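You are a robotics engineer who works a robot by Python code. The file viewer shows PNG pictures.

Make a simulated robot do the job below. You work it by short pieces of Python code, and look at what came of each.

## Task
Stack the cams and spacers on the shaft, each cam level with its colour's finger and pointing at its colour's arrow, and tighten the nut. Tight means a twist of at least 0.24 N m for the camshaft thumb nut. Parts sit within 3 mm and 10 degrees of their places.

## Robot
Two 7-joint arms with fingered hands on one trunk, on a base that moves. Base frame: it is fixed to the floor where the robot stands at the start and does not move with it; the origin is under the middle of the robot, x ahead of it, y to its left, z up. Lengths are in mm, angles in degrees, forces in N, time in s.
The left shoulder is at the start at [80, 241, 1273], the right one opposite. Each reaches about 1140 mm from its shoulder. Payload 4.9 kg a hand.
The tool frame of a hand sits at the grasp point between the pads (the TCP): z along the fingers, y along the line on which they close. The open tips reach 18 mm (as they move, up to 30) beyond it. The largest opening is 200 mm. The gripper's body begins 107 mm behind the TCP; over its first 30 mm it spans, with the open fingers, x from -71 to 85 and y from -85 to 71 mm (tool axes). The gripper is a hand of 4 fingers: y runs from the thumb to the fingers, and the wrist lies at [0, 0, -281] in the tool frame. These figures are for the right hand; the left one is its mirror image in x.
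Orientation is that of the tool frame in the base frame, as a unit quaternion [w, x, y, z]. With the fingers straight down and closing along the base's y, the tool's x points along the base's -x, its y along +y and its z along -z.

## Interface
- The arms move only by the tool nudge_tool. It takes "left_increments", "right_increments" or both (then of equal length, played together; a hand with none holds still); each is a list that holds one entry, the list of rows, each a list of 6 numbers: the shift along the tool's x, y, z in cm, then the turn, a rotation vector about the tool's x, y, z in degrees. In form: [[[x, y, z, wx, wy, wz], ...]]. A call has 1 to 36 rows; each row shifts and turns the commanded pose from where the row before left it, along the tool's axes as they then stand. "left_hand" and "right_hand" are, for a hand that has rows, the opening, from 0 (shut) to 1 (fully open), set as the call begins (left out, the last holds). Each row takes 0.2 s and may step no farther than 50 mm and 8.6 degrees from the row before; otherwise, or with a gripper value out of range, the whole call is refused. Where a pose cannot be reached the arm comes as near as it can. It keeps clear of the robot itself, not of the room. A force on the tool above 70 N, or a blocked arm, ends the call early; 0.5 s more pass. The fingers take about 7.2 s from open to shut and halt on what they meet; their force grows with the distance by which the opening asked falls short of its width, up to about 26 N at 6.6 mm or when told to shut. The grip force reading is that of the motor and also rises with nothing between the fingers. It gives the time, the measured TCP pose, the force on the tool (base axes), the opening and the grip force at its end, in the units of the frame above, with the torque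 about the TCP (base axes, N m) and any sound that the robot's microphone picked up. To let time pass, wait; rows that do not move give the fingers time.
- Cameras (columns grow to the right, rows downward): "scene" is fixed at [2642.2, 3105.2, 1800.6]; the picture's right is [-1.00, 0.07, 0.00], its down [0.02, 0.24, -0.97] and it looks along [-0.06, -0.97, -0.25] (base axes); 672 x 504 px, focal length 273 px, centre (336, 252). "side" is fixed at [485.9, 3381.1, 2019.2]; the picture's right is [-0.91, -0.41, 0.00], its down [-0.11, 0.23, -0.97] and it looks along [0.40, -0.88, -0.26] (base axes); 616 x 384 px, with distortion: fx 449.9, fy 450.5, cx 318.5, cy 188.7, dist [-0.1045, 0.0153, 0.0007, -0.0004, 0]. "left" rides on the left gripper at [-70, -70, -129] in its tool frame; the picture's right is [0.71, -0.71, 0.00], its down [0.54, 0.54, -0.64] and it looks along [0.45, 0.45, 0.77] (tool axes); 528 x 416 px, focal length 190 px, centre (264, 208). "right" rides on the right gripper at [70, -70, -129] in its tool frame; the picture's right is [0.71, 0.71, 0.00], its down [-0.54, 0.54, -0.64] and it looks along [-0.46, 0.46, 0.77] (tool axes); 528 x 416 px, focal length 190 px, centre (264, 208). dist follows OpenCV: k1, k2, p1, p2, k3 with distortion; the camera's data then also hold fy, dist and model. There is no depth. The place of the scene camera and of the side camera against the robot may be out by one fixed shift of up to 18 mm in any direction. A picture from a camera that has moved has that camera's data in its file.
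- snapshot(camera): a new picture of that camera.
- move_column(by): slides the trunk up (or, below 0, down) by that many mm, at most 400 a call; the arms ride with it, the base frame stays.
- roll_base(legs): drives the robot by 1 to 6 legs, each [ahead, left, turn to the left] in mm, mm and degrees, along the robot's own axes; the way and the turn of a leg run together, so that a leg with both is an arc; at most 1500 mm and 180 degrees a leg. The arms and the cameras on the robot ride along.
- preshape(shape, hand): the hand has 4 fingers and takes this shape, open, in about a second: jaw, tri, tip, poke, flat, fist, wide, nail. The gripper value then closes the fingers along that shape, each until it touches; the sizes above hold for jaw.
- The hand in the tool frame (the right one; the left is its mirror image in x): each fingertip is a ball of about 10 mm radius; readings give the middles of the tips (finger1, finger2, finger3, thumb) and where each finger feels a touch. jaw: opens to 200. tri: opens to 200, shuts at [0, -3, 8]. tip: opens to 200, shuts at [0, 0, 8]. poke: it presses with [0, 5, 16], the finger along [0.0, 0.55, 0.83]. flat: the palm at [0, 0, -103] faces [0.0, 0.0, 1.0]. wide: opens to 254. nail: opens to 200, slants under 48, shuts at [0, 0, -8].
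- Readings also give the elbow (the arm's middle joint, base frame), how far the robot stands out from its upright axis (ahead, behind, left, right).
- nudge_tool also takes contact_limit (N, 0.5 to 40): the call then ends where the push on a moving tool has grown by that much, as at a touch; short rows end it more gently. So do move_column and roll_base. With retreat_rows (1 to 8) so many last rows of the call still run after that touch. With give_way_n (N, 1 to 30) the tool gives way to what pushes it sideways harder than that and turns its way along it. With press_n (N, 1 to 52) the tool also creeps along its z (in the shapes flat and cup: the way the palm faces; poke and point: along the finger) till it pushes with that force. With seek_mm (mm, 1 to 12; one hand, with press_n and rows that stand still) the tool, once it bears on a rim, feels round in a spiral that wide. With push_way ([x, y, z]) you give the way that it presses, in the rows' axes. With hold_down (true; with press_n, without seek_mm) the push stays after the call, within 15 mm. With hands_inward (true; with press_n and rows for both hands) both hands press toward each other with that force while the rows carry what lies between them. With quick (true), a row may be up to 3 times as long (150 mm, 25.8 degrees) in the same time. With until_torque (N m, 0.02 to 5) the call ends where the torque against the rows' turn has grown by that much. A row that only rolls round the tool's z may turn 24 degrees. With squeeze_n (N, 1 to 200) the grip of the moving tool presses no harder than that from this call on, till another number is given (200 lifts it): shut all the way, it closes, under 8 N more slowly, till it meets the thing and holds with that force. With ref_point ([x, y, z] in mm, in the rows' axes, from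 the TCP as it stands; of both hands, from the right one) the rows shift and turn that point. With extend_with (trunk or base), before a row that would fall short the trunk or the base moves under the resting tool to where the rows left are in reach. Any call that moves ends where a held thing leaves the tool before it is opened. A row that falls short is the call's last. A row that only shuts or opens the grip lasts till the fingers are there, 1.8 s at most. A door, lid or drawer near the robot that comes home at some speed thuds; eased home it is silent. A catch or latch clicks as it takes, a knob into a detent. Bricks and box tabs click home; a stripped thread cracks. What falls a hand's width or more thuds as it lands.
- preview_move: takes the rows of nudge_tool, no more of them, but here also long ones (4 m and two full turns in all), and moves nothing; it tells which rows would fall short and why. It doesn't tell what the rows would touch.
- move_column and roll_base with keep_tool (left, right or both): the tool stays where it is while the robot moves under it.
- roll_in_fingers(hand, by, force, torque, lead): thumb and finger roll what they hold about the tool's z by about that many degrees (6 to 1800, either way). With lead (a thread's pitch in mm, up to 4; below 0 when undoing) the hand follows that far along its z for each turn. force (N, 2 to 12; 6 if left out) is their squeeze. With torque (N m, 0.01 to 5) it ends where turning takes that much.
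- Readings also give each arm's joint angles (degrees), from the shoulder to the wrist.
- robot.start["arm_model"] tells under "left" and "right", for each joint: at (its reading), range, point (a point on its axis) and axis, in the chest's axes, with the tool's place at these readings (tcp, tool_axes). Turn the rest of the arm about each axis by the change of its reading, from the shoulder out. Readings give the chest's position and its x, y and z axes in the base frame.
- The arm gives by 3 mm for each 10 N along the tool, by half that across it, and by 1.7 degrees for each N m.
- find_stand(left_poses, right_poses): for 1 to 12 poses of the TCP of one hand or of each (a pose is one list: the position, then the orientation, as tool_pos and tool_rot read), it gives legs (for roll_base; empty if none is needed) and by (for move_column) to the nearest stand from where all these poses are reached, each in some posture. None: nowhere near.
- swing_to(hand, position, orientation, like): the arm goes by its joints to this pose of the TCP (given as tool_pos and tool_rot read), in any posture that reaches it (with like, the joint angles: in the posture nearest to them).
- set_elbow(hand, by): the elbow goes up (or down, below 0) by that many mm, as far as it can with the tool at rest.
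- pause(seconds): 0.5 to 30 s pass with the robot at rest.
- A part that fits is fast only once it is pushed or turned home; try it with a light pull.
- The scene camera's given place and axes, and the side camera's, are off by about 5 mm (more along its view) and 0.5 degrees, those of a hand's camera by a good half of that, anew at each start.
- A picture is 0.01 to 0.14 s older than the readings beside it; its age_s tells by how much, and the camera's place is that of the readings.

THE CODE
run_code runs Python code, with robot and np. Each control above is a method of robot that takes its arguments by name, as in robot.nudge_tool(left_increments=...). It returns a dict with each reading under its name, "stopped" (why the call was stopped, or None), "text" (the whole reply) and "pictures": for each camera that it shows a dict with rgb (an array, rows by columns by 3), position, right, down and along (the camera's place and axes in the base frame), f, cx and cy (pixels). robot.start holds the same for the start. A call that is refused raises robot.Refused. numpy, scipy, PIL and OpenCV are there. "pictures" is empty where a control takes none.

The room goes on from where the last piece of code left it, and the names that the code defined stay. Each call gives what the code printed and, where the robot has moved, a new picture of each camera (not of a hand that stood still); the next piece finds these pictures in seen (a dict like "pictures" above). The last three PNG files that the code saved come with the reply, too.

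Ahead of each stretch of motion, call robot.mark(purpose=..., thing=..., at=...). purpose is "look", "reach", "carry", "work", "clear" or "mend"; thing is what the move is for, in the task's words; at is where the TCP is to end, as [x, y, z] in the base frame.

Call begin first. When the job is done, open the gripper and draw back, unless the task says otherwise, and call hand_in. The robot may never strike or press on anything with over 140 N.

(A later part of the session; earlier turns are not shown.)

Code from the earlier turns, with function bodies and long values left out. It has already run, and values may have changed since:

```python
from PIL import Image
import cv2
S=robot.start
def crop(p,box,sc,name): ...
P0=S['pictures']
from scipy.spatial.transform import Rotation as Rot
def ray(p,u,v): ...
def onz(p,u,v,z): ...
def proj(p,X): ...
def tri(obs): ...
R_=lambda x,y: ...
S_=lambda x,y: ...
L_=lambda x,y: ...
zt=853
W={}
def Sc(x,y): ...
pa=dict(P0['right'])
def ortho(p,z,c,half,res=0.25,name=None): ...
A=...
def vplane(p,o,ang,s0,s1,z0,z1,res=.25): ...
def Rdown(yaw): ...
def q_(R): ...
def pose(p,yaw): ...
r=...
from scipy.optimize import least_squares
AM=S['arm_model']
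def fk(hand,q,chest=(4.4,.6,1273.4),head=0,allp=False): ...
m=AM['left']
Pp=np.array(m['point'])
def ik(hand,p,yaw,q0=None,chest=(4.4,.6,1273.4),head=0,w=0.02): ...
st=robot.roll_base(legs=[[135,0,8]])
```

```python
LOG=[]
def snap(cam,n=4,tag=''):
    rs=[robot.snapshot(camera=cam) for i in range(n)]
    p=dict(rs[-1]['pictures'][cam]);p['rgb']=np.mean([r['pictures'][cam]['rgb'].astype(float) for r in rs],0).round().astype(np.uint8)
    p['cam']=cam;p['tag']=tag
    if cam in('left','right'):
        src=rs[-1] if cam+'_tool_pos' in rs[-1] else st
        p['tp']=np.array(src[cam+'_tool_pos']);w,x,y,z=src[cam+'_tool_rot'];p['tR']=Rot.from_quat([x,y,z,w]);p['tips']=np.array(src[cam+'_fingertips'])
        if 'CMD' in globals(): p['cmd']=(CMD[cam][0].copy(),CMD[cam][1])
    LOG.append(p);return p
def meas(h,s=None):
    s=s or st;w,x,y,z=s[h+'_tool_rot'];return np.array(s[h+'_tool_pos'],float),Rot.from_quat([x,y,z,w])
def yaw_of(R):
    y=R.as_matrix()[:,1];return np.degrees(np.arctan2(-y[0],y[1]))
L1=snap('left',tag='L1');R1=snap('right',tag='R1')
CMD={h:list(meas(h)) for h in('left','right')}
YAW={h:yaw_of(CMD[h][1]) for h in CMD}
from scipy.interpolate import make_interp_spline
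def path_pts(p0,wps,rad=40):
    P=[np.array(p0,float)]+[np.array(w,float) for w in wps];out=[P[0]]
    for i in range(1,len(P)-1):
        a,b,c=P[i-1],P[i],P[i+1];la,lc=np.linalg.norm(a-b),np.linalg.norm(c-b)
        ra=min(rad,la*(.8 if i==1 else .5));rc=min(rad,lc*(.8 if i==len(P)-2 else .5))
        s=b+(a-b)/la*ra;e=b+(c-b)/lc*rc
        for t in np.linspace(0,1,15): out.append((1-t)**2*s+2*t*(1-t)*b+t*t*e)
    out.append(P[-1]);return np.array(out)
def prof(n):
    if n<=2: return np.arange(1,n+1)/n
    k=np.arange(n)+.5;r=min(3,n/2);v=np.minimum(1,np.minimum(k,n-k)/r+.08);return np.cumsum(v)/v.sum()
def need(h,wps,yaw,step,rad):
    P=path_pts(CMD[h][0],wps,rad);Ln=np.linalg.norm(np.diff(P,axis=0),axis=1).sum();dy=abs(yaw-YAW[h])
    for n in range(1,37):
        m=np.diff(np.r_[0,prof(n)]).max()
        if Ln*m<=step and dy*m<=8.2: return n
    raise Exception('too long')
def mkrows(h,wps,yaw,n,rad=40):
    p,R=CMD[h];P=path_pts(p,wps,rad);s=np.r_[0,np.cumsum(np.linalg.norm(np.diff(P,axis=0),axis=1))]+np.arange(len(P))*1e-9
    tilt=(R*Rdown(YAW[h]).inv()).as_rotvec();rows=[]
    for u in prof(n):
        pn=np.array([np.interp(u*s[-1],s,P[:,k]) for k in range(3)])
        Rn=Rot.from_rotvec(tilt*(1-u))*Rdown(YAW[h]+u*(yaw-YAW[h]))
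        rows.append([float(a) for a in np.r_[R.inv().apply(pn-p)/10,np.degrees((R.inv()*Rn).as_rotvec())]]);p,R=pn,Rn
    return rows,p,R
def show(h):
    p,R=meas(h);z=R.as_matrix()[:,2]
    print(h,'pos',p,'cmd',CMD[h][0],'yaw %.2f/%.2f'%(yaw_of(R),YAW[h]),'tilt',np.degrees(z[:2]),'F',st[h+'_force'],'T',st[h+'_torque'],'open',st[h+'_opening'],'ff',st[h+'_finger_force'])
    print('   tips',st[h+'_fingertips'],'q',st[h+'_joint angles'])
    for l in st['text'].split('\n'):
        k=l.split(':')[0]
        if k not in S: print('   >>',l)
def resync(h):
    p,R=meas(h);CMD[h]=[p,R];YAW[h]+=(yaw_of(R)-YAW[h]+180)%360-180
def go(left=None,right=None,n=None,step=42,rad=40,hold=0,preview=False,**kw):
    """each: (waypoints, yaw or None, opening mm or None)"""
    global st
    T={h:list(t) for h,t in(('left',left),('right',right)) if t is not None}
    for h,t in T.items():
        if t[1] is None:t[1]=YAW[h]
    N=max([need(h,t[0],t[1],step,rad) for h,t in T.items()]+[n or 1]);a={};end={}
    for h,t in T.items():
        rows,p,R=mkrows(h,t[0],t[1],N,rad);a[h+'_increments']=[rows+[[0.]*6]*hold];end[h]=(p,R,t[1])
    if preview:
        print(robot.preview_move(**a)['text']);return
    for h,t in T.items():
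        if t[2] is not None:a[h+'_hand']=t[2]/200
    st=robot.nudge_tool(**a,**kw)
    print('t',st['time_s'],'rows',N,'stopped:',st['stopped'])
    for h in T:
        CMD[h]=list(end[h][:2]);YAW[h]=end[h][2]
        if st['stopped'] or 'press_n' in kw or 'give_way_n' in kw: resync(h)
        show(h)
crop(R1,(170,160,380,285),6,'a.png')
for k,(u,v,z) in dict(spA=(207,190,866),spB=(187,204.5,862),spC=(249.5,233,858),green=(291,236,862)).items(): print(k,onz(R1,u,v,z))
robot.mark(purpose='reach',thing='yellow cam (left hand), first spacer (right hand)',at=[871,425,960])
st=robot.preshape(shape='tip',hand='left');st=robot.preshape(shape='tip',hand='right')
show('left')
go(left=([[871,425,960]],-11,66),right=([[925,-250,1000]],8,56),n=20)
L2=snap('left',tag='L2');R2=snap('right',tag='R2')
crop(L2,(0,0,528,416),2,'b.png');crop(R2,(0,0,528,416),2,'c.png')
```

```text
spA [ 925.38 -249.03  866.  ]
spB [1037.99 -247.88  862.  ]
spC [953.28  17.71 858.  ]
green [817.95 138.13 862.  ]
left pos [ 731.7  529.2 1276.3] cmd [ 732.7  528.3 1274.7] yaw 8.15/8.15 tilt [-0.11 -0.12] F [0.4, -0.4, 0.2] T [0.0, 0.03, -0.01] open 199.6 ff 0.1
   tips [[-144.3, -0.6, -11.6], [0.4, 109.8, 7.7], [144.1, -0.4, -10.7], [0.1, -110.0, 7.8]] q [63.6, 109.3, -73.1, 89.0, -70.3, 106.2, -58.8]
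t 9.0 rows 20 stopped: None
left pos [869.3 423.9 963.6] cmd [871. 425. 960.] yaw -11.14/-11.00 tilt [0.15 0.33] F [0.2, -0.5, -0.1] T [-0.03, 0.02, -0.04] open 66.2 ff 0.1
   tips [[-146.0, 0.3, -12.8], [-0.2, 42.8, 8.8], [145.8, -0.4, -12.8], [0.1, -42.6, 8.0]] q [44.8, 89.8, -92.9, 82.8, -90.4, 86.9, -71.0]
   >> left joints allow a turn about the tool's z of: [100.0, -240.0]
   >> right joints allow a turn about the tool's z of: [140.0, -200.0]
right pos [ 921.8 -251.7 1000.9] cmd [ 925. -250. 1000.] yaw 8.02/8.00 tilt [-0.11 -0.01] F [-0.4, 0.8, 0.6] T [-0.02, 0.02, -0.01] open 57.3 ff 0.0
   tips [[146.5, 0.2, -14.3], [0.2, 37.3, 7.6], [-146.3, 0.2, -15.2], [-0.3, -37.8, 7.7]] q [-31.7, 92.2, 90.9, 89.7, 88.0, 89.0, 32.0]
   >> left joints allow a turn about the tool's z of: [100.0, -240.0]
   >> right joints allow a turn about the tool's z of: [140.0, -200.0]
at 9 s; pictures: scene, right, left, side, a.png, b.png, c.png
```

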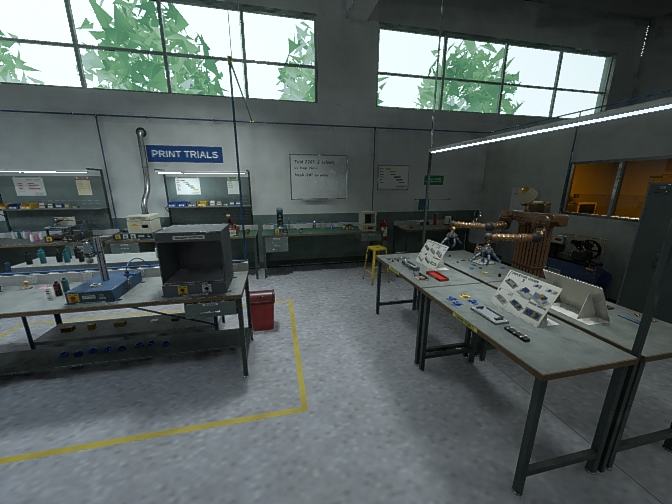

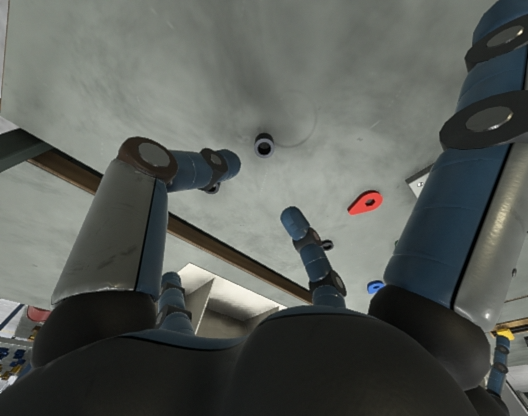

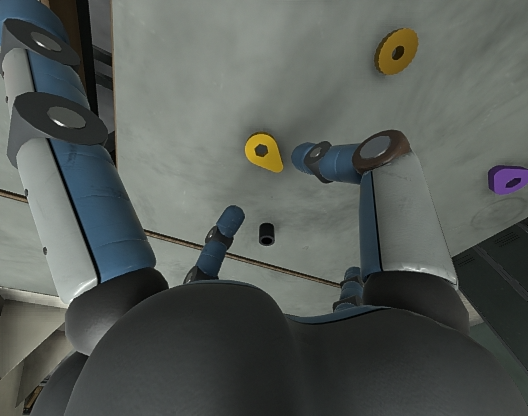

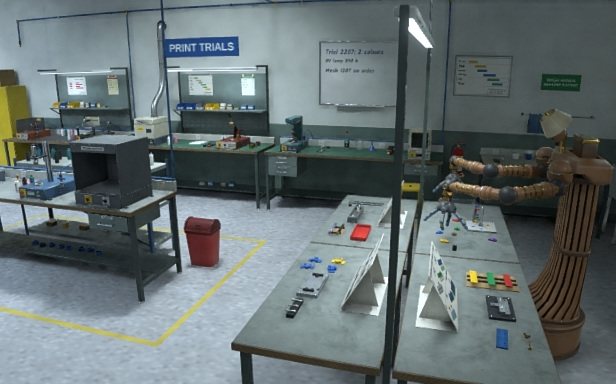

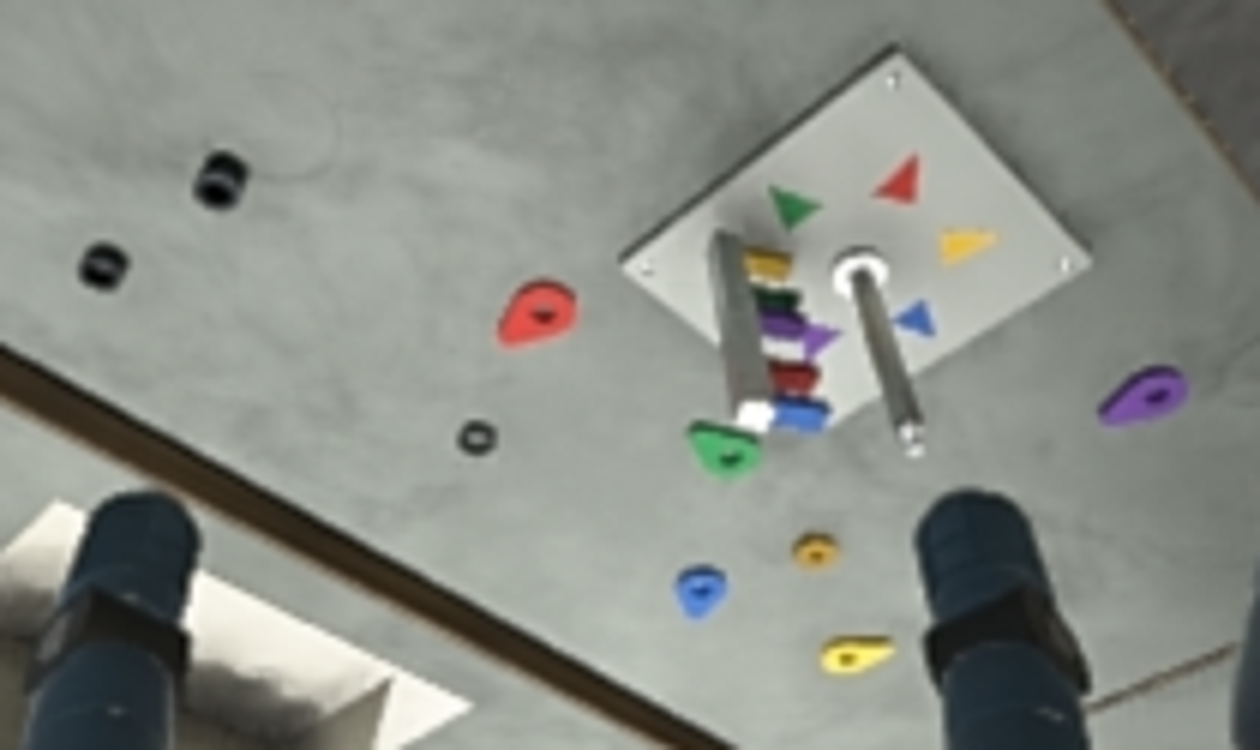

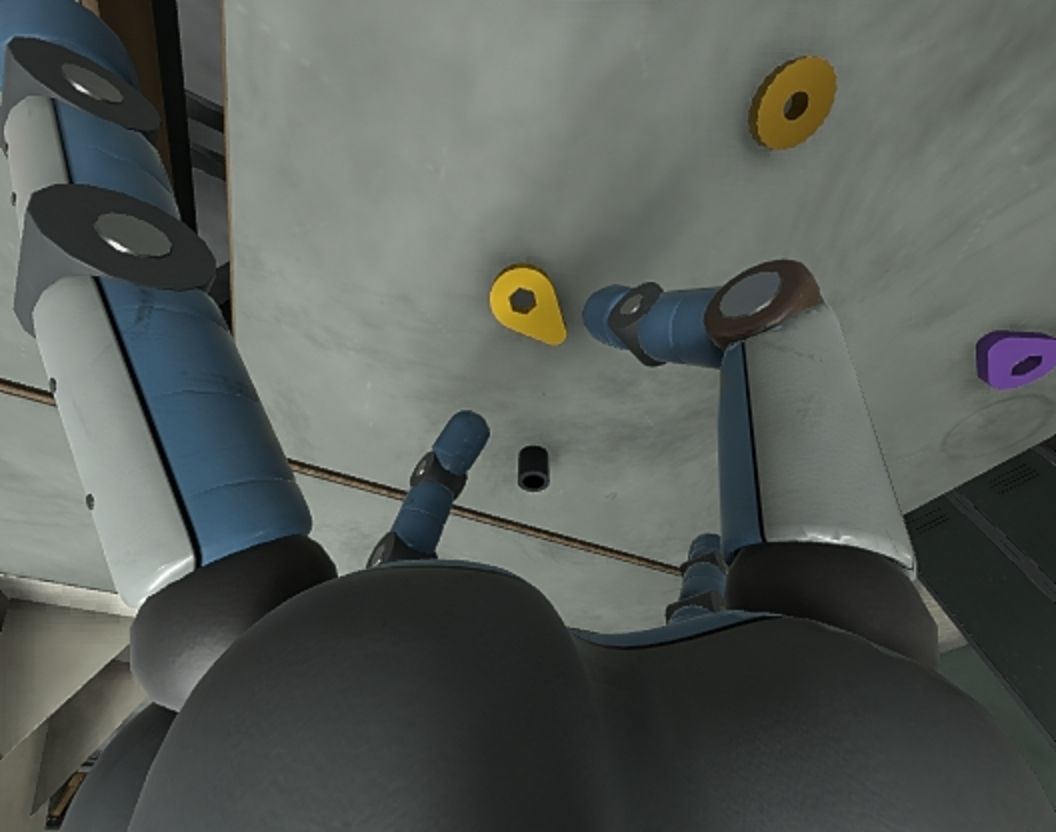

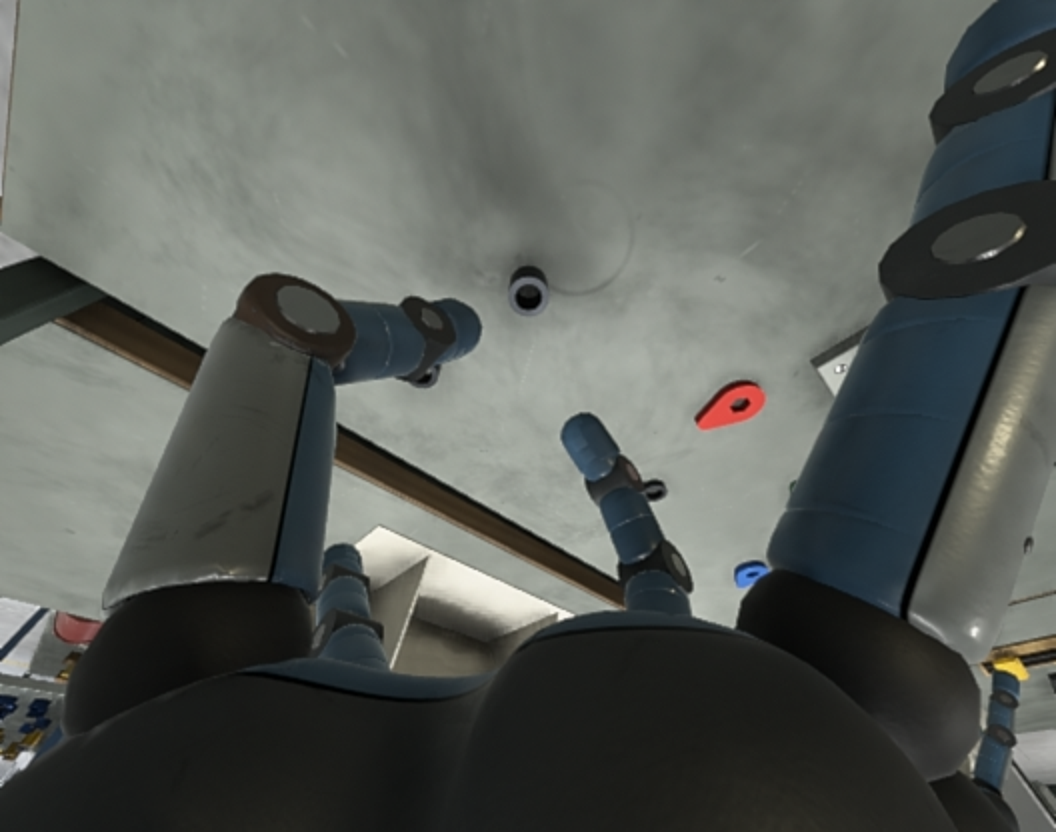

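```python
def tile(items,name,sc=8,gamma=1.0):
    A=[]
    for p,u,v,h in items:
        im=Image.fromarray(p['rgb']).crop((u-h,v-h,u+h,v+h)).resize((2*h*sc,2*h*sc),Image.BICUBIC);A.append(np.array(im))
    A=np.hstack(A);A=(255*(A/255.)**gamma).astype(np.uint8);Image.fromarray(A).save(name)
tile([(L2,264,152,30),(L2,397,52,30)],'a.png',12,.8)
tile([(L2,267,234,20),(R2,264,145,20),(L1,245,87,20)],'b.png',12,.55)
print('yellow',tri([(L2,261.3,150.5),L_(385,31),(R1,170+848/6,160+657/6),R_(787,617)]))
print('red',tri([(R2,370,202.5),(R1,170+544/6,160+315/6),R_(445,374)]))
print('purple',tri([(L2,513.5,182.5),L_(692,165),(R1,170+1157/6,160+396/6),R_(1012,385)]))
print('nut',tri([(L2,398,52.7),(R1,170+816/6,160+552/6),R_(732,536)]))
print('spA top',tri([(R2,264.5,148.5),(R1,170+218/6,160+192/6),R_(155,312)]))
print('spD top',tri([(L2,267.3,240.5),L_(394,202),(L1,244.7,88.5)]))
for p in (L1,L2,R1,R2):
    print(p['tR'].inv().apply(p['position']-p['tp']),p['tR'].inv().apply([p['right'],p['down'],p['along']]).round(4).tolist())
```

```text
yellow (array([871.24, 426.25, 860.36]), [0.49907452916206274, 0.8691476558058595, 0.6198960619402111, 0.7274505927707279])
red (array([836.97, -54.47, 867.43]), [0.8573344750890742, 1.212207911128031, 0.37955947340081303])
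purple (array([547.13, 265.44, 859.72]), [1.0373794365897604, 1.2903074529675485, 1.6344505056308258, 1.2167589640487089])
nut (array([820.2 , 274.89, 863.5 ]), [0.8120796030933991, 0.5158617062858593, 1.315093200152416])
spA top (array([ 923.32, -249.24,  878.28]), [1.4353527799158188, 1.3489518847804154, 1.8526100359051259])
spD top (array([778.9 , 547.15, 878.33]), [0.49151355097714483, 0.9264548777931523, 0.45797348126154874])
[ -69.2   -69.91 -129.07] [[0.7087, -0.7055, -0.0006], [0.5402, 0.5433, -0.6426], [0.4537, 0.455, 0.7661]]
[ -69.14  -69.92 -128.14] [[0.7062, -0.708, 0.0001], [0.5433, 0.5417, -0.6413], [0.454, 0.453, 0.7672]]
[  70.39  -70.1  -128.44] [[0.7081, 0.7062, 0.0017], [-0.5406, 0.5436, -0.6421], [-0.4544, 0.4536, 0.7666]]
[  71.69  -69.69 -127.97] [[0.7067, 0.7075, 0.0027], [-0.5418, 0.5437, -0.6409], [-0.4549, 0.4515, 0.7676]]
at 9 s; pictures: a.png, b.png
```

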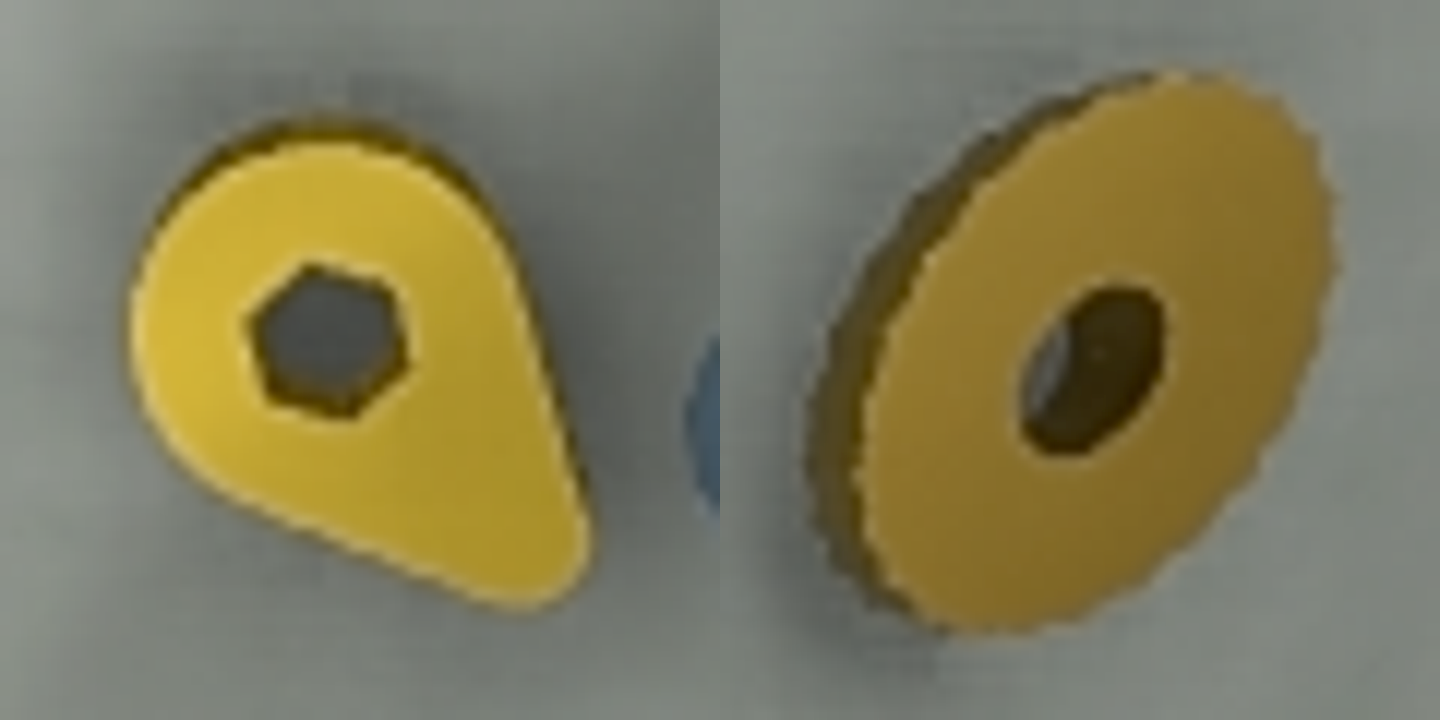

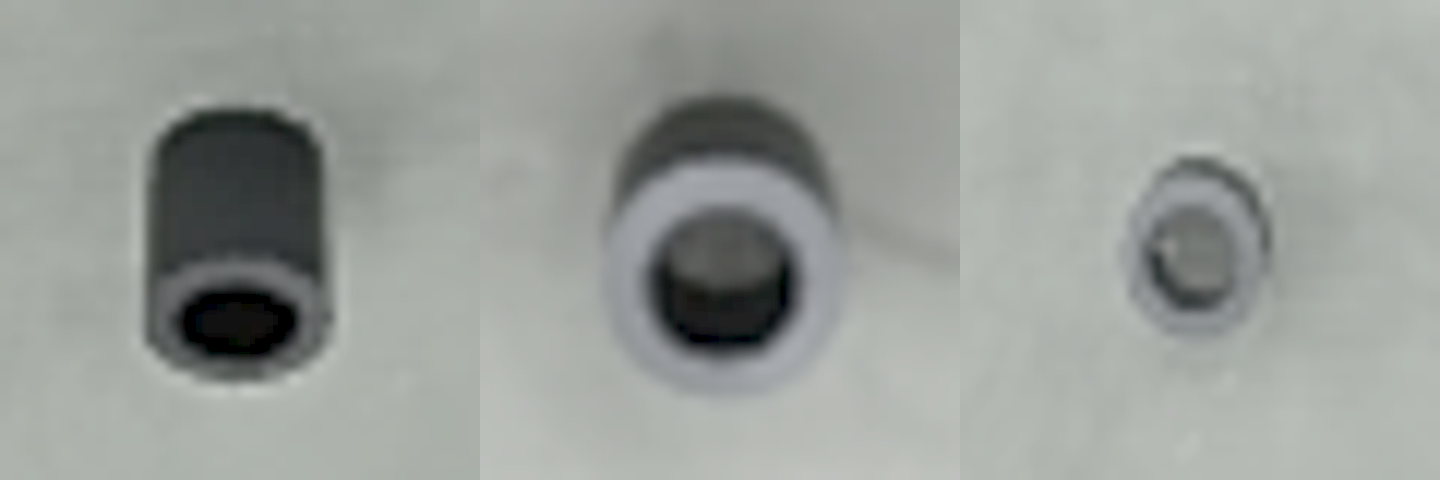

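```python
from scipy.ndimage import map_coordinates,gaussian_filter1d
def samp(p,uv):
    return np.stack([map_coordinates(p['rgb'][...,c].astype(float),[uv[...,1]-.5,uv[...,0]-.5],order=1,mode='nearest') for c in range(3)],-1)
def edge_find(p,X,Tn,rng=2.0):
    a=proj(p,X);t=proj(p,X+.05*Tn)-a;t/=np.linalg.norm(t,axis=1)[:,None];nr=np.stack([t[:,1],-t[:,0]],1)
    s=np.arange(-rng-1,rng+1.01,.1);V=samp(p,a[:,None,:]+s[None,:,None]*nr[:,None,:])
    G=np.linalg.norm(gaussian_filter1d(V,5,axis=1,order=1),axis=2)*10
    Gi=G[:,10:-10];i=Gi.argmax(1);ok=(i>0)&(i<Gi.shape[1]-1)
    return a+s[10:-10][i][:,None]*nr,nr,Gi.max(1)*ok
def circ(c,r,a0=0,a1=360,n=36):
    a=np.radians(a0+(np.arange(n)+.5)*(a1-a0)/n);return np.array(c)+r*np.stack([np.cos(a),np.sin(a),0*a],1),np.stack([-np.sin(a),np.cos(a),0*a],1)
def seg(a,b,n,m=.0):
    a,b=np.array(a,float),np.array(b,float);t=(m+(1-2*m)*(np.arange(n)+.5)/n)[:,None];return a+(b-a)*t,np.tile((b-a)/np.linalg.norm(b-a),(n,1))
def cat(L): return np.vstack([l[0] for l in L]),np.vstack([l[1] for l in L])
def e2(a): return np.array([np.cos(np.radians(a)),np.sin(np.radians(a)),0])
def cam_model(c,th,R,d,r,af,hth=0,hexw=True):
    c=np.array(c,float);ph=np.degrees(np.arccos((R-r)/d));n=c+d*e2(th)
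    L=[circ(c,R,th+ph,th+360-ph,40),circ(n,r,th-ph,th+ph,8),seg(c+R*e2(th+ph),n+r*e2(th+ph),14),seg(c+R*e2(th-ph),n+r*e2(th-ph),14)]
    if hexw:
        for k in range(6): L.append(seg(c+af/3**.5*e2(th+hth+30+60*k),c+af/3**.5*e2(th+hth+90+60*k),4,.15))
    return cat(L)
def fit(ps,model,x0,rngs=(3,2,1.2,1.0),gmin=8,mask=None):
    if isinstance(ps,dict): ps=[ps]
    x=np.array(x0,float)
    for rg in rngs:
        D=[]
        for p in ps:
            e,nr,g=edge_find(p,*model(x,p),rg);ok=(g>gmin)&(e[:,0]>2)&(e[:,1]>2)&(e[:,0]<526)&(e[:,1]<414)
            if mask is not None: ok&=mask(p,e)
            D.append((p,e,nr,ok))
        f=lambda x:np.concatenate([((proj(p,model(x,p)[0])-e)*nr).sum(1)[ok] for p,e,nr,ok in D])
        s=least_squares(f,x,loss='cauchy',f_scale=.25);x=s.x
    fit.D=D;fit.x=x;fit.model=model
    return x,round(float(np.median(abs(s.fun))),3),len(s.fun)
def overlay(p,X,size=600,E=None,pad=8,gamma=.75):
    uv=proj(p,X);c=((uv.min(0)+uv.max(0))/2).round().astype(int);h=int((uv.max(0)-uv.min(0)).max()/2+pad);sc=size/(2*h)
    im=np.array(Image.fromarray(p['rgb']).crop((c[0]-h,c[1]-h,c[0]+h,c[1]+h)).resize((size,size),Image.BICUBIC));im=(255*(im/255.)**gamma).astype(np.uint8)
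    for q in uv: cv2.circle(im,tuple(int(a) for a in (q-c+h)*sc),1,(255,0,255),-1)
    if E is not None:
        for q in E: cv2.circle(im,tuple(int(a) for a in (q-c+h)*sc),1,(0,255,255),-1)
    return im
def ov(i=0,size=600,**k):
    p,e,nr,ok=fit.D[i];return overlay(p,fit.model(fit.x,p)[0],size,**k)
def save(A,name): Image.fromarray(np.hstack(A)).save(name)
def az(p,c): return np.degrees(np.arctan2(p['position'][1]-c[1],p['position'][0]-c[0]))
def m_cam_full(x,p):
    c=[x[0],x[1],860];a=az(p,c)
    return cat([cam_model(c,*x[2:8]),circ([x[0],x[1],860-x[8]],x[3],a-35,a+35,12)])
print(fit(L2,m_cam_full,[871,426,169,20.5,34,7,15,0,10],rngs=(1.5,1.2,1,1)));A=[ov(size=480)]
def m_sp(c,ro,ri,h,p):
    a=az(p,c);return cat([circ(c,ro),circ(c,ri),circ([c[0],c[1],c[2]-h],ro,a-60,a+60,14)])
zt=850
print('D',fit(L2,lambda x,p:m_sp([x[0],x[1],zt+x[4]],x[2],x[3],x[4],p),[*onz(L2,267,240.5,881)[:2],13,8.3,31],rngs=(1.5,1.2,1,1),gmin=4));A.append(ov(size=480))
print('A',fit(R2,lambda x,p:m_sp([x[0],x[1],zt+x[4]],x[2],x[3],x[4],p),[*onz(R2,264.3,148.3,875)[:2],13,8.3,25],rngs=(1.5,1.2,1,1),gmin=4));A.append(ov(size=480))
save(A,'a.png')
print('nut',fit(L2,lambda x,p:m_sp([x[0],x[1],zt+x[4]],x[2],x[3],x[4],p),[*onz(L2,398,52.7,862)[:2],17,5,12],rngs=(2,1.2,1,1),gmin=4));A=[ov(size=480)]
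print('red',fit(R2,lambda x,p:cam_model([x[0],x[1],860],x[2],20,34,7,15),[*onz(R2,370,202.5,860)[:2],10],rngs=(1.5,1.2,1,1),gmin=4));A.append(ov(size=480))
save(A,'b.png')
save([vplane(R1,[659,35],128,-120,40,840,1040,.2)],'c.png')
```

```text
code9:18: RuntimeWarning: invalid value encountered in arccos
  c=np.array(c,float);ph=np.degrees(np.arccos((R-r)/d));n=c+d*e2(th)
(array([871.43, 426.52, 166.15,  20.8 ,  31.83,   7.71,  15.98,   0.79,   8.47]), 0.099, 111)
D (array([780.1 , 547.47,  13.58,   8.94,  30.14]), 0.099, 76)
A (array([ 924.62, -245.84,   14.28,    9.25,   22.37]), 0.098, 86)
nut (array([817.76, 274.58,  16.85,   5.24,  10.  ]), 0.104, 85)
red (array([835.35, -47.26,   4.81]), 0.211, 99)
at 9 s; pictures: a.png, b.png, c.png
```

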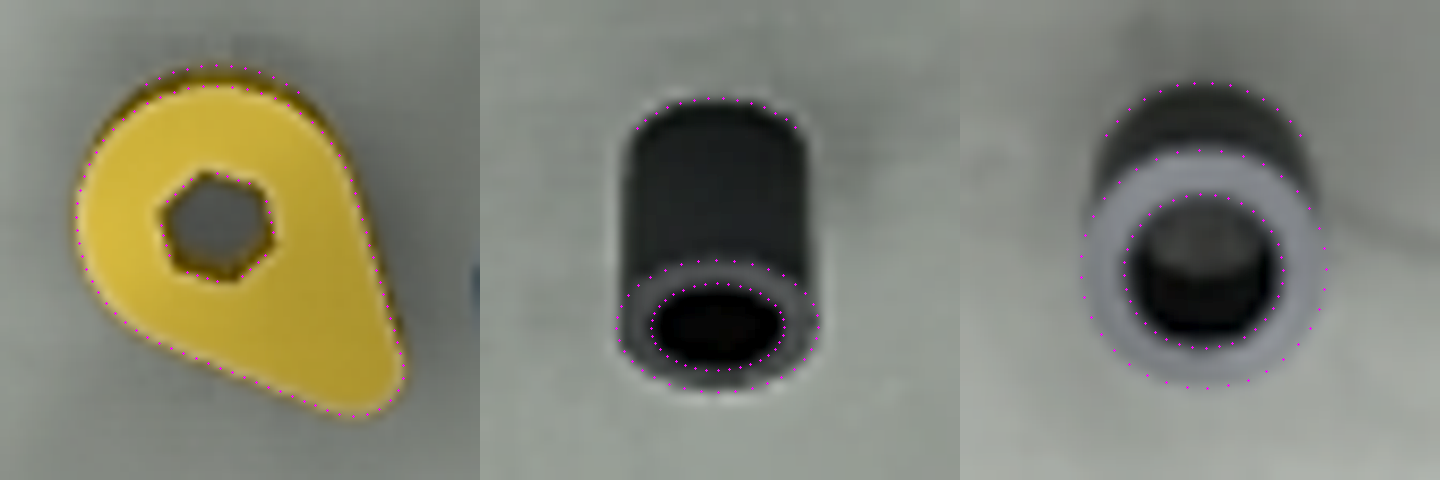

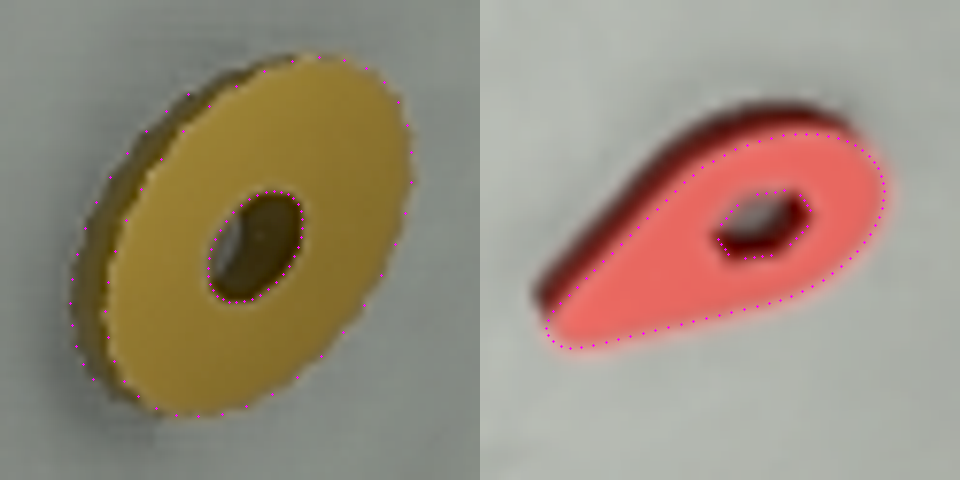

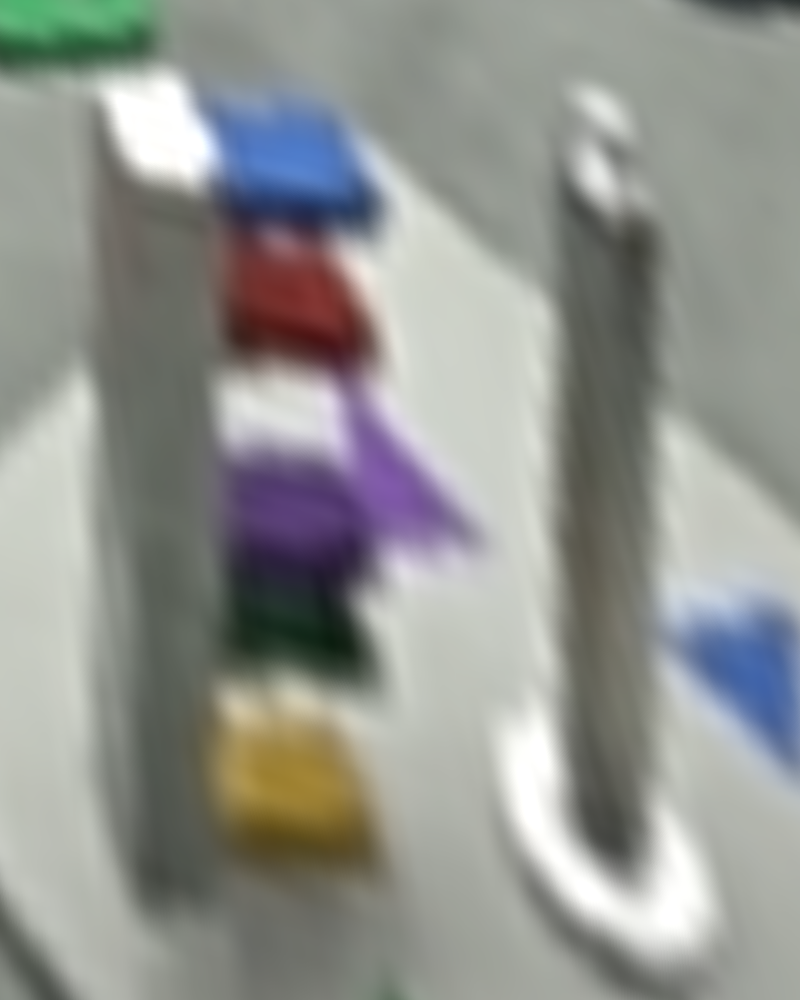

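```python
def mount(h):
    s=1 if h=='left' else -1
    al=np.array([s*.454,.454,.7667]);al/=np.linalg.norm(al);ri=np.array([1,-s,0])/2**.5;dn=np.cross(al,ri)
    return np.array([-s*70.2,-70.1,-128.7]),np.stack([ri,dn,al],1)
def tool_from_cam(p):
    t,M=mount(p['cam']);R=Rot.from_matrix(np.stack([p['right'],p['down'],p['along']],1)@M.T)
    return p['position']-R.apply(t),R
def intool(p):
    t,M=mount(p['cam']);q=dict(p);q['position']=t;q['right'],q['down'],q['along']=M.T;return q
def rep(p):
    t,R=tool_from_cam(p);print(p['tag'],'camTCP',t,'yaw %.2f'%yaw_of(R),'tilt',np.degrees(R.as_matrix()[:2,2]),'| -cmd',t-p['cmd'][0],'| -read',t-p['tp']);return t
rep(L2);rep(R2)
off=tool_from_cam(L2)[0]-CMD['left'][0]
robot.mark(purpose='reach',thing='yellow cam',at=[871,426,869])
go(left=([np.array([871.4,426.5,890])-off],-13.8,None),step=25)
L3=snap('left',tag='L3');rep(L3)
print(fit(L3,m_cam_full,[871.4,426.5,166.2,20.8,32,7.8,16,0,10],rngs=(2,1.2,1,1)));A=[ov()]
print(fit([L2,L3],lambda x,p:cam_model(x[:3],*x[3:8]),[871.4,426.5,860,166.2,20.8,32,7.8,16],rngs=(2,1.2,1,1)));A.append(ov(1));save(A,'a.png')
```

```text
L2 camTCP [868.26 424.13 962.95] yaw -11.06 tilt [0.18 0.3 ] | -cmd [-2.74 -0.87  2.95] | -read [-1.04  0.23 -0.65]
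R2 camTCP [ 920.48 -251.89 1000.03] yaw 7.99 tilt [-0.04 -0.17] | -cmd [-4.52 -1.89  0.03] | -read [-1.32 -0.19 -0.87]
t 10.5 rows 6 stopped: None
left pos [873.1 424.2 889.8] cmd [874.14 427.37 887.05] yaw -13.78/-13.80 tilt [ 0.1  -0.13] F [0.3, -0.7, 0.0] T [0.01, 0.02, 0.0] open 66.1 ff 0.0
   tips [[-146.0, 0.3, -12.8], [-0.2, 42.8, 8.8], [145.8, -0.4, -12.8], [0.1, -42.6, 8.0]] q [43.9, 85.2, -96.7, 80.1, -93.8, 82.3, -75.0]
   >> left joints allow a turn about the tool's z of: [90.0, -250.0]
L3 camTCP [870.74 426.45 889.3 ] yaw -13.75 tilt [-0.01 -0.01] | -cmd [-3.4  -0.92  2.25] | -read [-2.36  2.25 -0.5 ]
(array([871.08, 426.85, 166.28,  20.47,  31.31,   7.74,  15.86,  -1.02,   9.55]), 0.097, 112)
(array([871.72, 425.9 , 861.75, 166.19,  20.42,  31.15,   7.71,  15.74]), 0.119, 200)
at 11 s; pictures: scene, left, side, a.png
```

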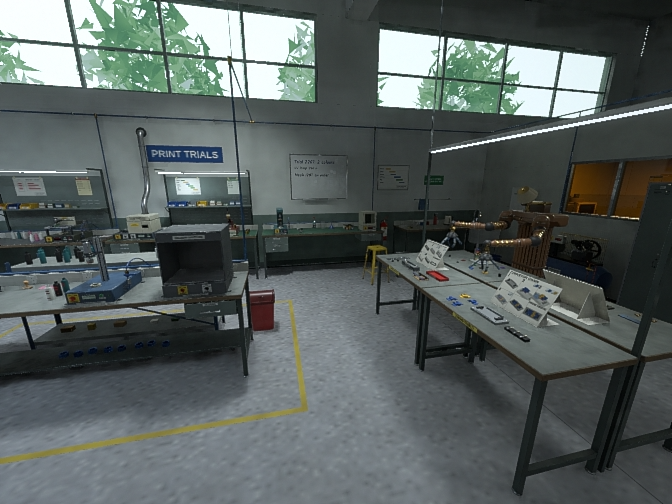

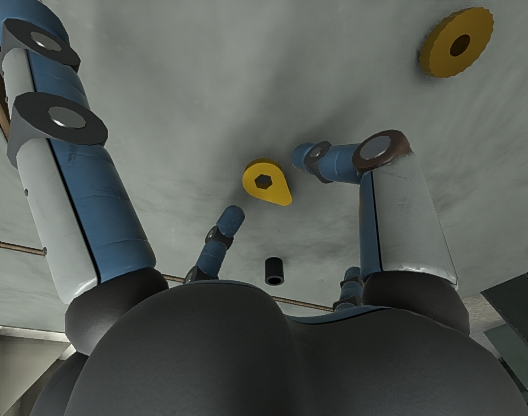

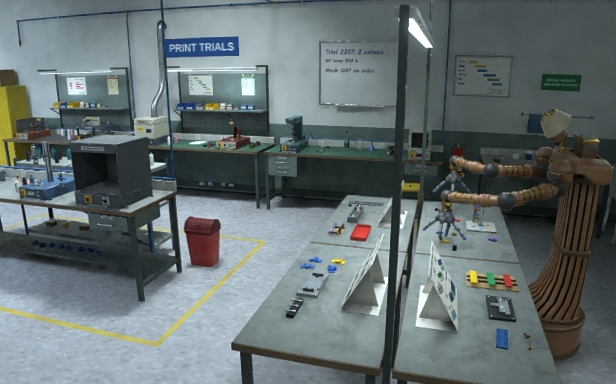

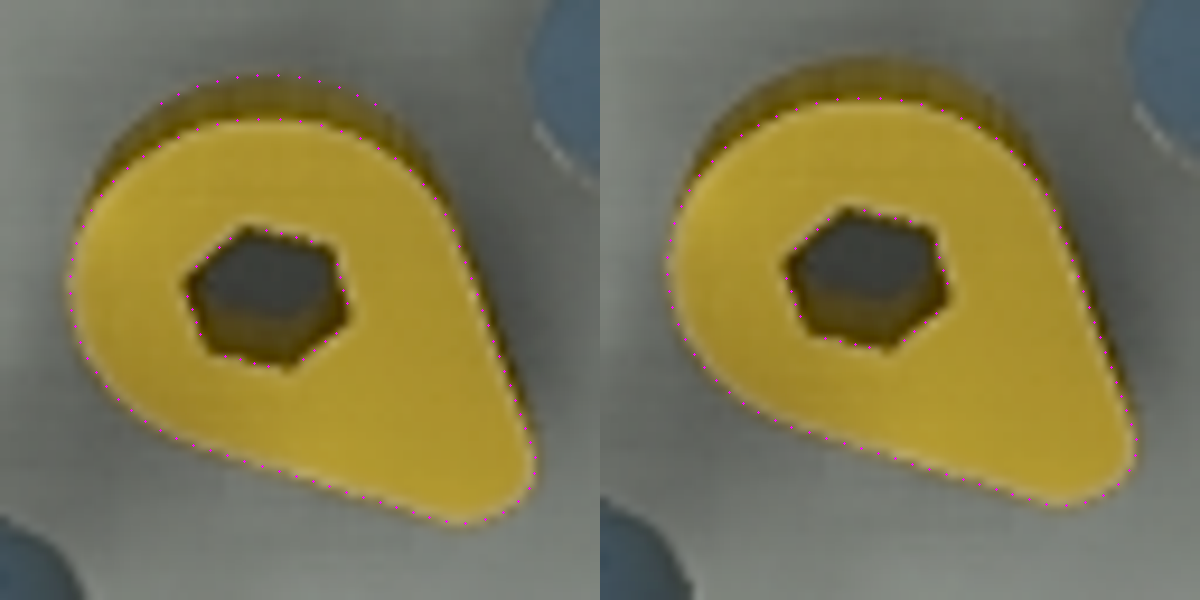

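```python
def raw(h,steps,opening=None,**kw):
    """steps: list of [dx,dy,dz,(dyaw)] in the base frame"""
    global st
    p,R=CMD[h];p=p.copy();y=YAW[h];rows=[]
    for s in steps:
        d=np.array(s[:3],float);dy=s[3] if len(s)>3 else 0
        Rn=Rot.from_euler('z',dy,degrees=True)*R
        rows.append([float(a) for a in np.r_[R.inv().apply(d)/10,np.degrees((R.inv()*Rn).as_rotvec())].round(6)]);p=p+d;R=Rn;y+=dy
    a={h+'_increments':[rows]}
    if opening is not None:a[h+'_hand']=opening/200
    st=robot.nudge_tool(**a,**kw);print('t',st['time_s'],'stopped:',st['stopped'])
    CMD[h]=[p,R];YAW[h]=y
    if st['stopped'] or 'press_n' in kw or 'give_way_n' in kw: sync(h)
    show(h)
def sync(h):
    p=dict(robot.snapshot(camera=h)['pictures'][h]);p['cam']=h;t,R=tool_from_cam(p)
    CMD[h]=[t,R];YAW[h]+=(yaw_of(R)-YAW[h]+180)%360-180
resync=sync
CMD['left'][0]=tool_from_cam(L3)[0]
raw('left',[[.2,.1,-4],[.3,.1,-6],[0,0,-3]]+[[0,0,-1.2]]*14,opening=56,contact_limit=3)
L4=snap('left',tag='L4');rep(L4)
print(fit(L4,m_cam_full,[871.4,426.5,166.2,20.8,32,7.8,16,0,10],rngs=(2,1.2,1,1)));A=[ov()]
A.append(overlay(intool(L4),L4['tips'][[1,3]],pad=25));save(A,'a.png')
```

```text
t 13.6 stopped: stopped in row 13 (left hand): the force on the tool changed by as much as was asked; the commanded pose now lies on the row's line, as far along as the tool got
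left pos [873.2 425.7 869.1] cmd [872.42 426.49 868.61] yaw -13.78/-13.78 tilt [ 0.21 -0.14] F [1.3, -0.4, 1.0] T [-0.01, 0.0, -0.02] open 56.7 ff 0.0
   tips [[-146.0, 0.3, -12.8], [-0.1, 38.2, 7.5], [145.8, -0.4, -12.8], [-0.1, -38.7, 8.2]] q [43.7, 83.3, -96.9, 79.2, -95.5, 81.6, -75.4]
   >> left_touch: [-, -, -, [2.1, -40.5, 19.3]]
   >> left joints allow a turn about the tool's z of: [90.0, -250.0]
   >> stopped in row 13 (left hand): the force on the tool changed by as much as was asked; the commanded pose now lies on the row's line, as far along as the tool got
L4 camTCP [872.42 426.49 868.61] yaw -13.78 tilt [ 0.14 -0.18] | -cmd [0. 0. 0.] | -read [-0.78  0.79 -0.49]
(array([871.91, 426.72, 166.53,  20.53,  31.39,   7.71,  15.88,   0.3 ,   9.54]), 0.098, 112)
at 14 s; pictures: scene, left, side, a.png
```

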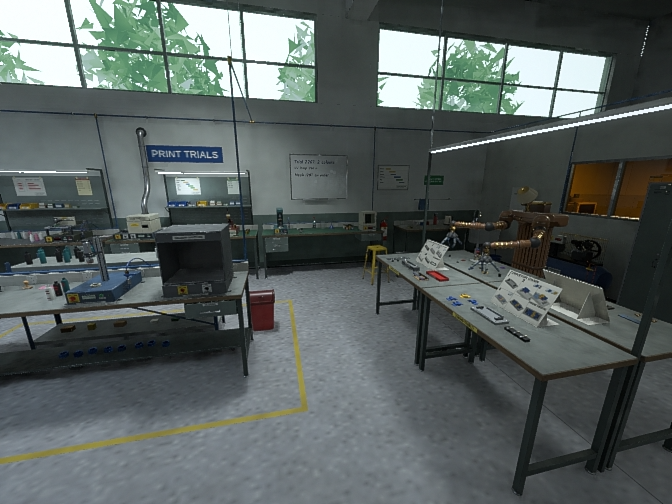

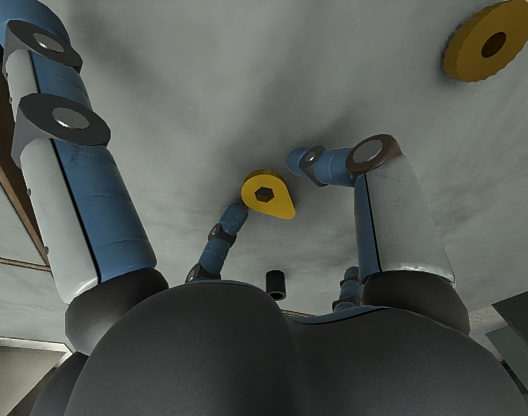

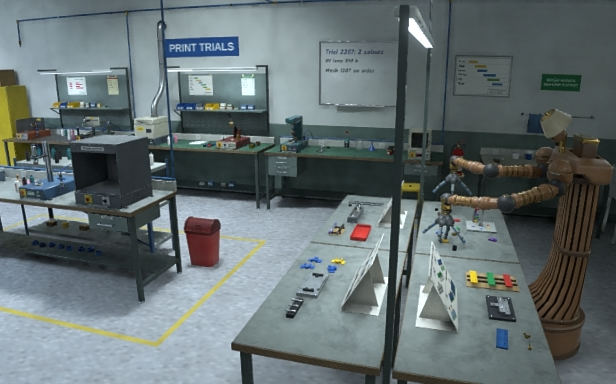

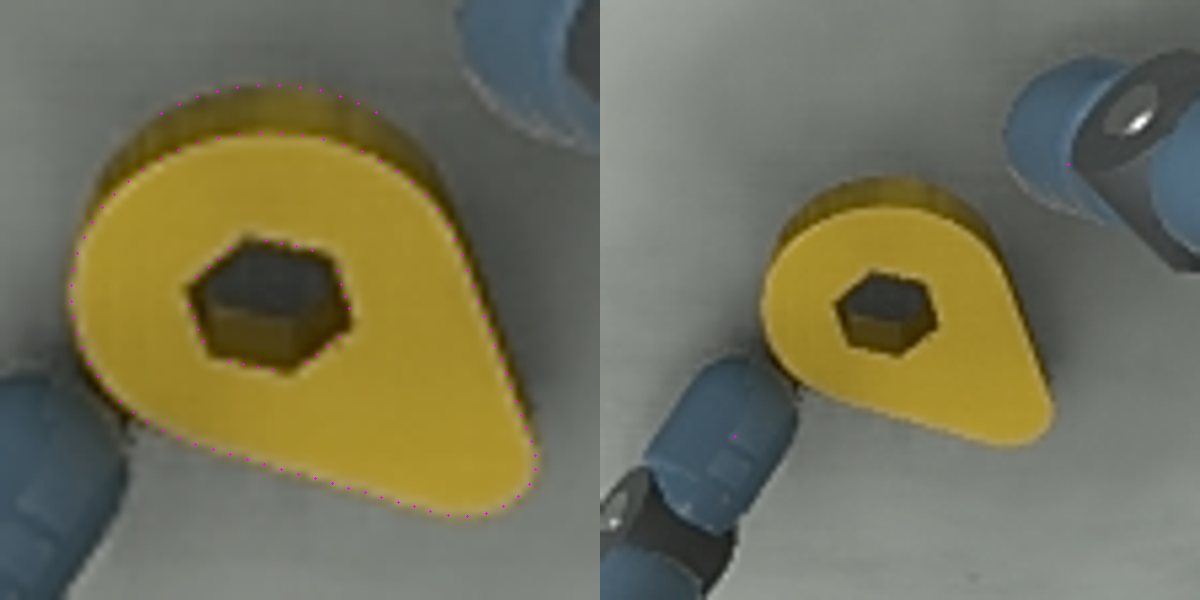

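```python
raw('left',[[0,0,.6]]+[[0,0,0]]*5,opening=0,squeeze_n=10)
L5=snap('left',tag='L5');rep(L5)
CAMP=(20.5,31.4,7.72,15.9)
def m_inhand(x,p):
    # tool frame: x,y,z of hole centre on the top face, nose angle, pitch about y, roll about x
    X,T=cam_model([0,0,0],x[3],*CAMP);R=Rot.from_rotvec(np.radians([x[5],x[4],0]))
    return R.apply(X)+x[:3],R.apply(T)
print('before',fit(intool(L4),m_inhand,[0,0,8.6,0,0,0],rngs=(2,1.2,1,1)))
x5=fit(intool(L5),m_inhand,[0,0,8.6,0,0,0],rngs=(3,2,1.2,1,1));print('gripped',x5);A=[ov(pad=20)]
if 36<st['left_opening']<45:
    robot.mark(purpose='carry',thing='yellow cam',at=[659,35,925])
    go(left=([CMD['left'][0]+[0,0,45]],None,None),step=14)
    L6=snap('left',tag='L6');rep(L6)
    print('lifted',fit(intool(L6),m_inhand,x5[0],rngs=(3,2,1.2,1,1)));A.append(ov(pad=20))
save(A,'a.png')
```

```text
t 15.8 stopped: None
left pos [873.1 424.6 869.5] cmd [872.42 426.49 869.21] yaw -13.78/-13.78 tilt [ 0.21 -0.14] F [0.2, 0.8, 0.6] T [-0.01, -0.01, 0.02] open 37.6 ff 10.0
   tips [[-120.9, 0.8, 4.6], [-0.4, 27.5, 7.2], [121.3, 0.7, 5.1], [-0.3, -27.1, 7.9]] q [43.6, 83.4, -96.9, 79.1, -95.5, 81.6, -75.5]
   >> left_mean force: [0.0, 0.04, 0.22]
   >> left_touch: [-, [1.0, 20.5, 8.4], -, [0.0, -20.4, 9.6]]
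   >> right_mean force: [-0.05, 0.16, -0.21]
   >> left joints allow a turn about the tool's z of: [90.0, -250.0]
L5 camTCP [873.81 427.06 868.89] yaw -13.87 tilt [0.07 0.03] | -cmd [ 1.39  0.57 -0.32] | -read [ 0.71  2.46 -0.61]
before (array([ 0.08, -0.39,  7.58,  0.17, -0.5 ,  0.45]), 0.101, 100)
gripped (array([ 2.  , -4.1 ,  8.83,  2.15, -0.22, -1.03]), 0.1, 90)
t 17.5 rows 6 stopped: None
left pos [874.  426.1 914.8] cmd [872.42 426.49 914.21] yaw -13.90/-13.78 tilt [-0.19  0.37] F [-0.7, -0.3, 0.3] T [0.0, 0.04, -0.02] open 37.6 ff 10.3
   tips [[-119.1, -0.4, 5.6], [-0.4, 27.5, 7.2], [119.7, -0.1, 5.0], [-0.3, -27.1, 7.9]] q [43.8, 86.6, -95.1, 80.4, -93.0, 84.6, -74.9]
   >> left_touch: [-, [0.6, 20.8, 8.6], -, [1.9, -20.1, 9.4]]
   >> left joints allow a turn about the tool's z of: [90.0, -250.0]
L6 camTCP [872.59 428.68 913.89] yaw -13.86 tilt [-0.24  0.45] | -cmd [ 0.17  2.19 -0.32] | -read [-1.41  2.58 -0.91]
lifted (array([ 1.05, -5.07,  7.27,  3.4 , -2.19,  0.07]), 0.188, 87)
at 17 s; pictures: scene, left, side, a.png
```

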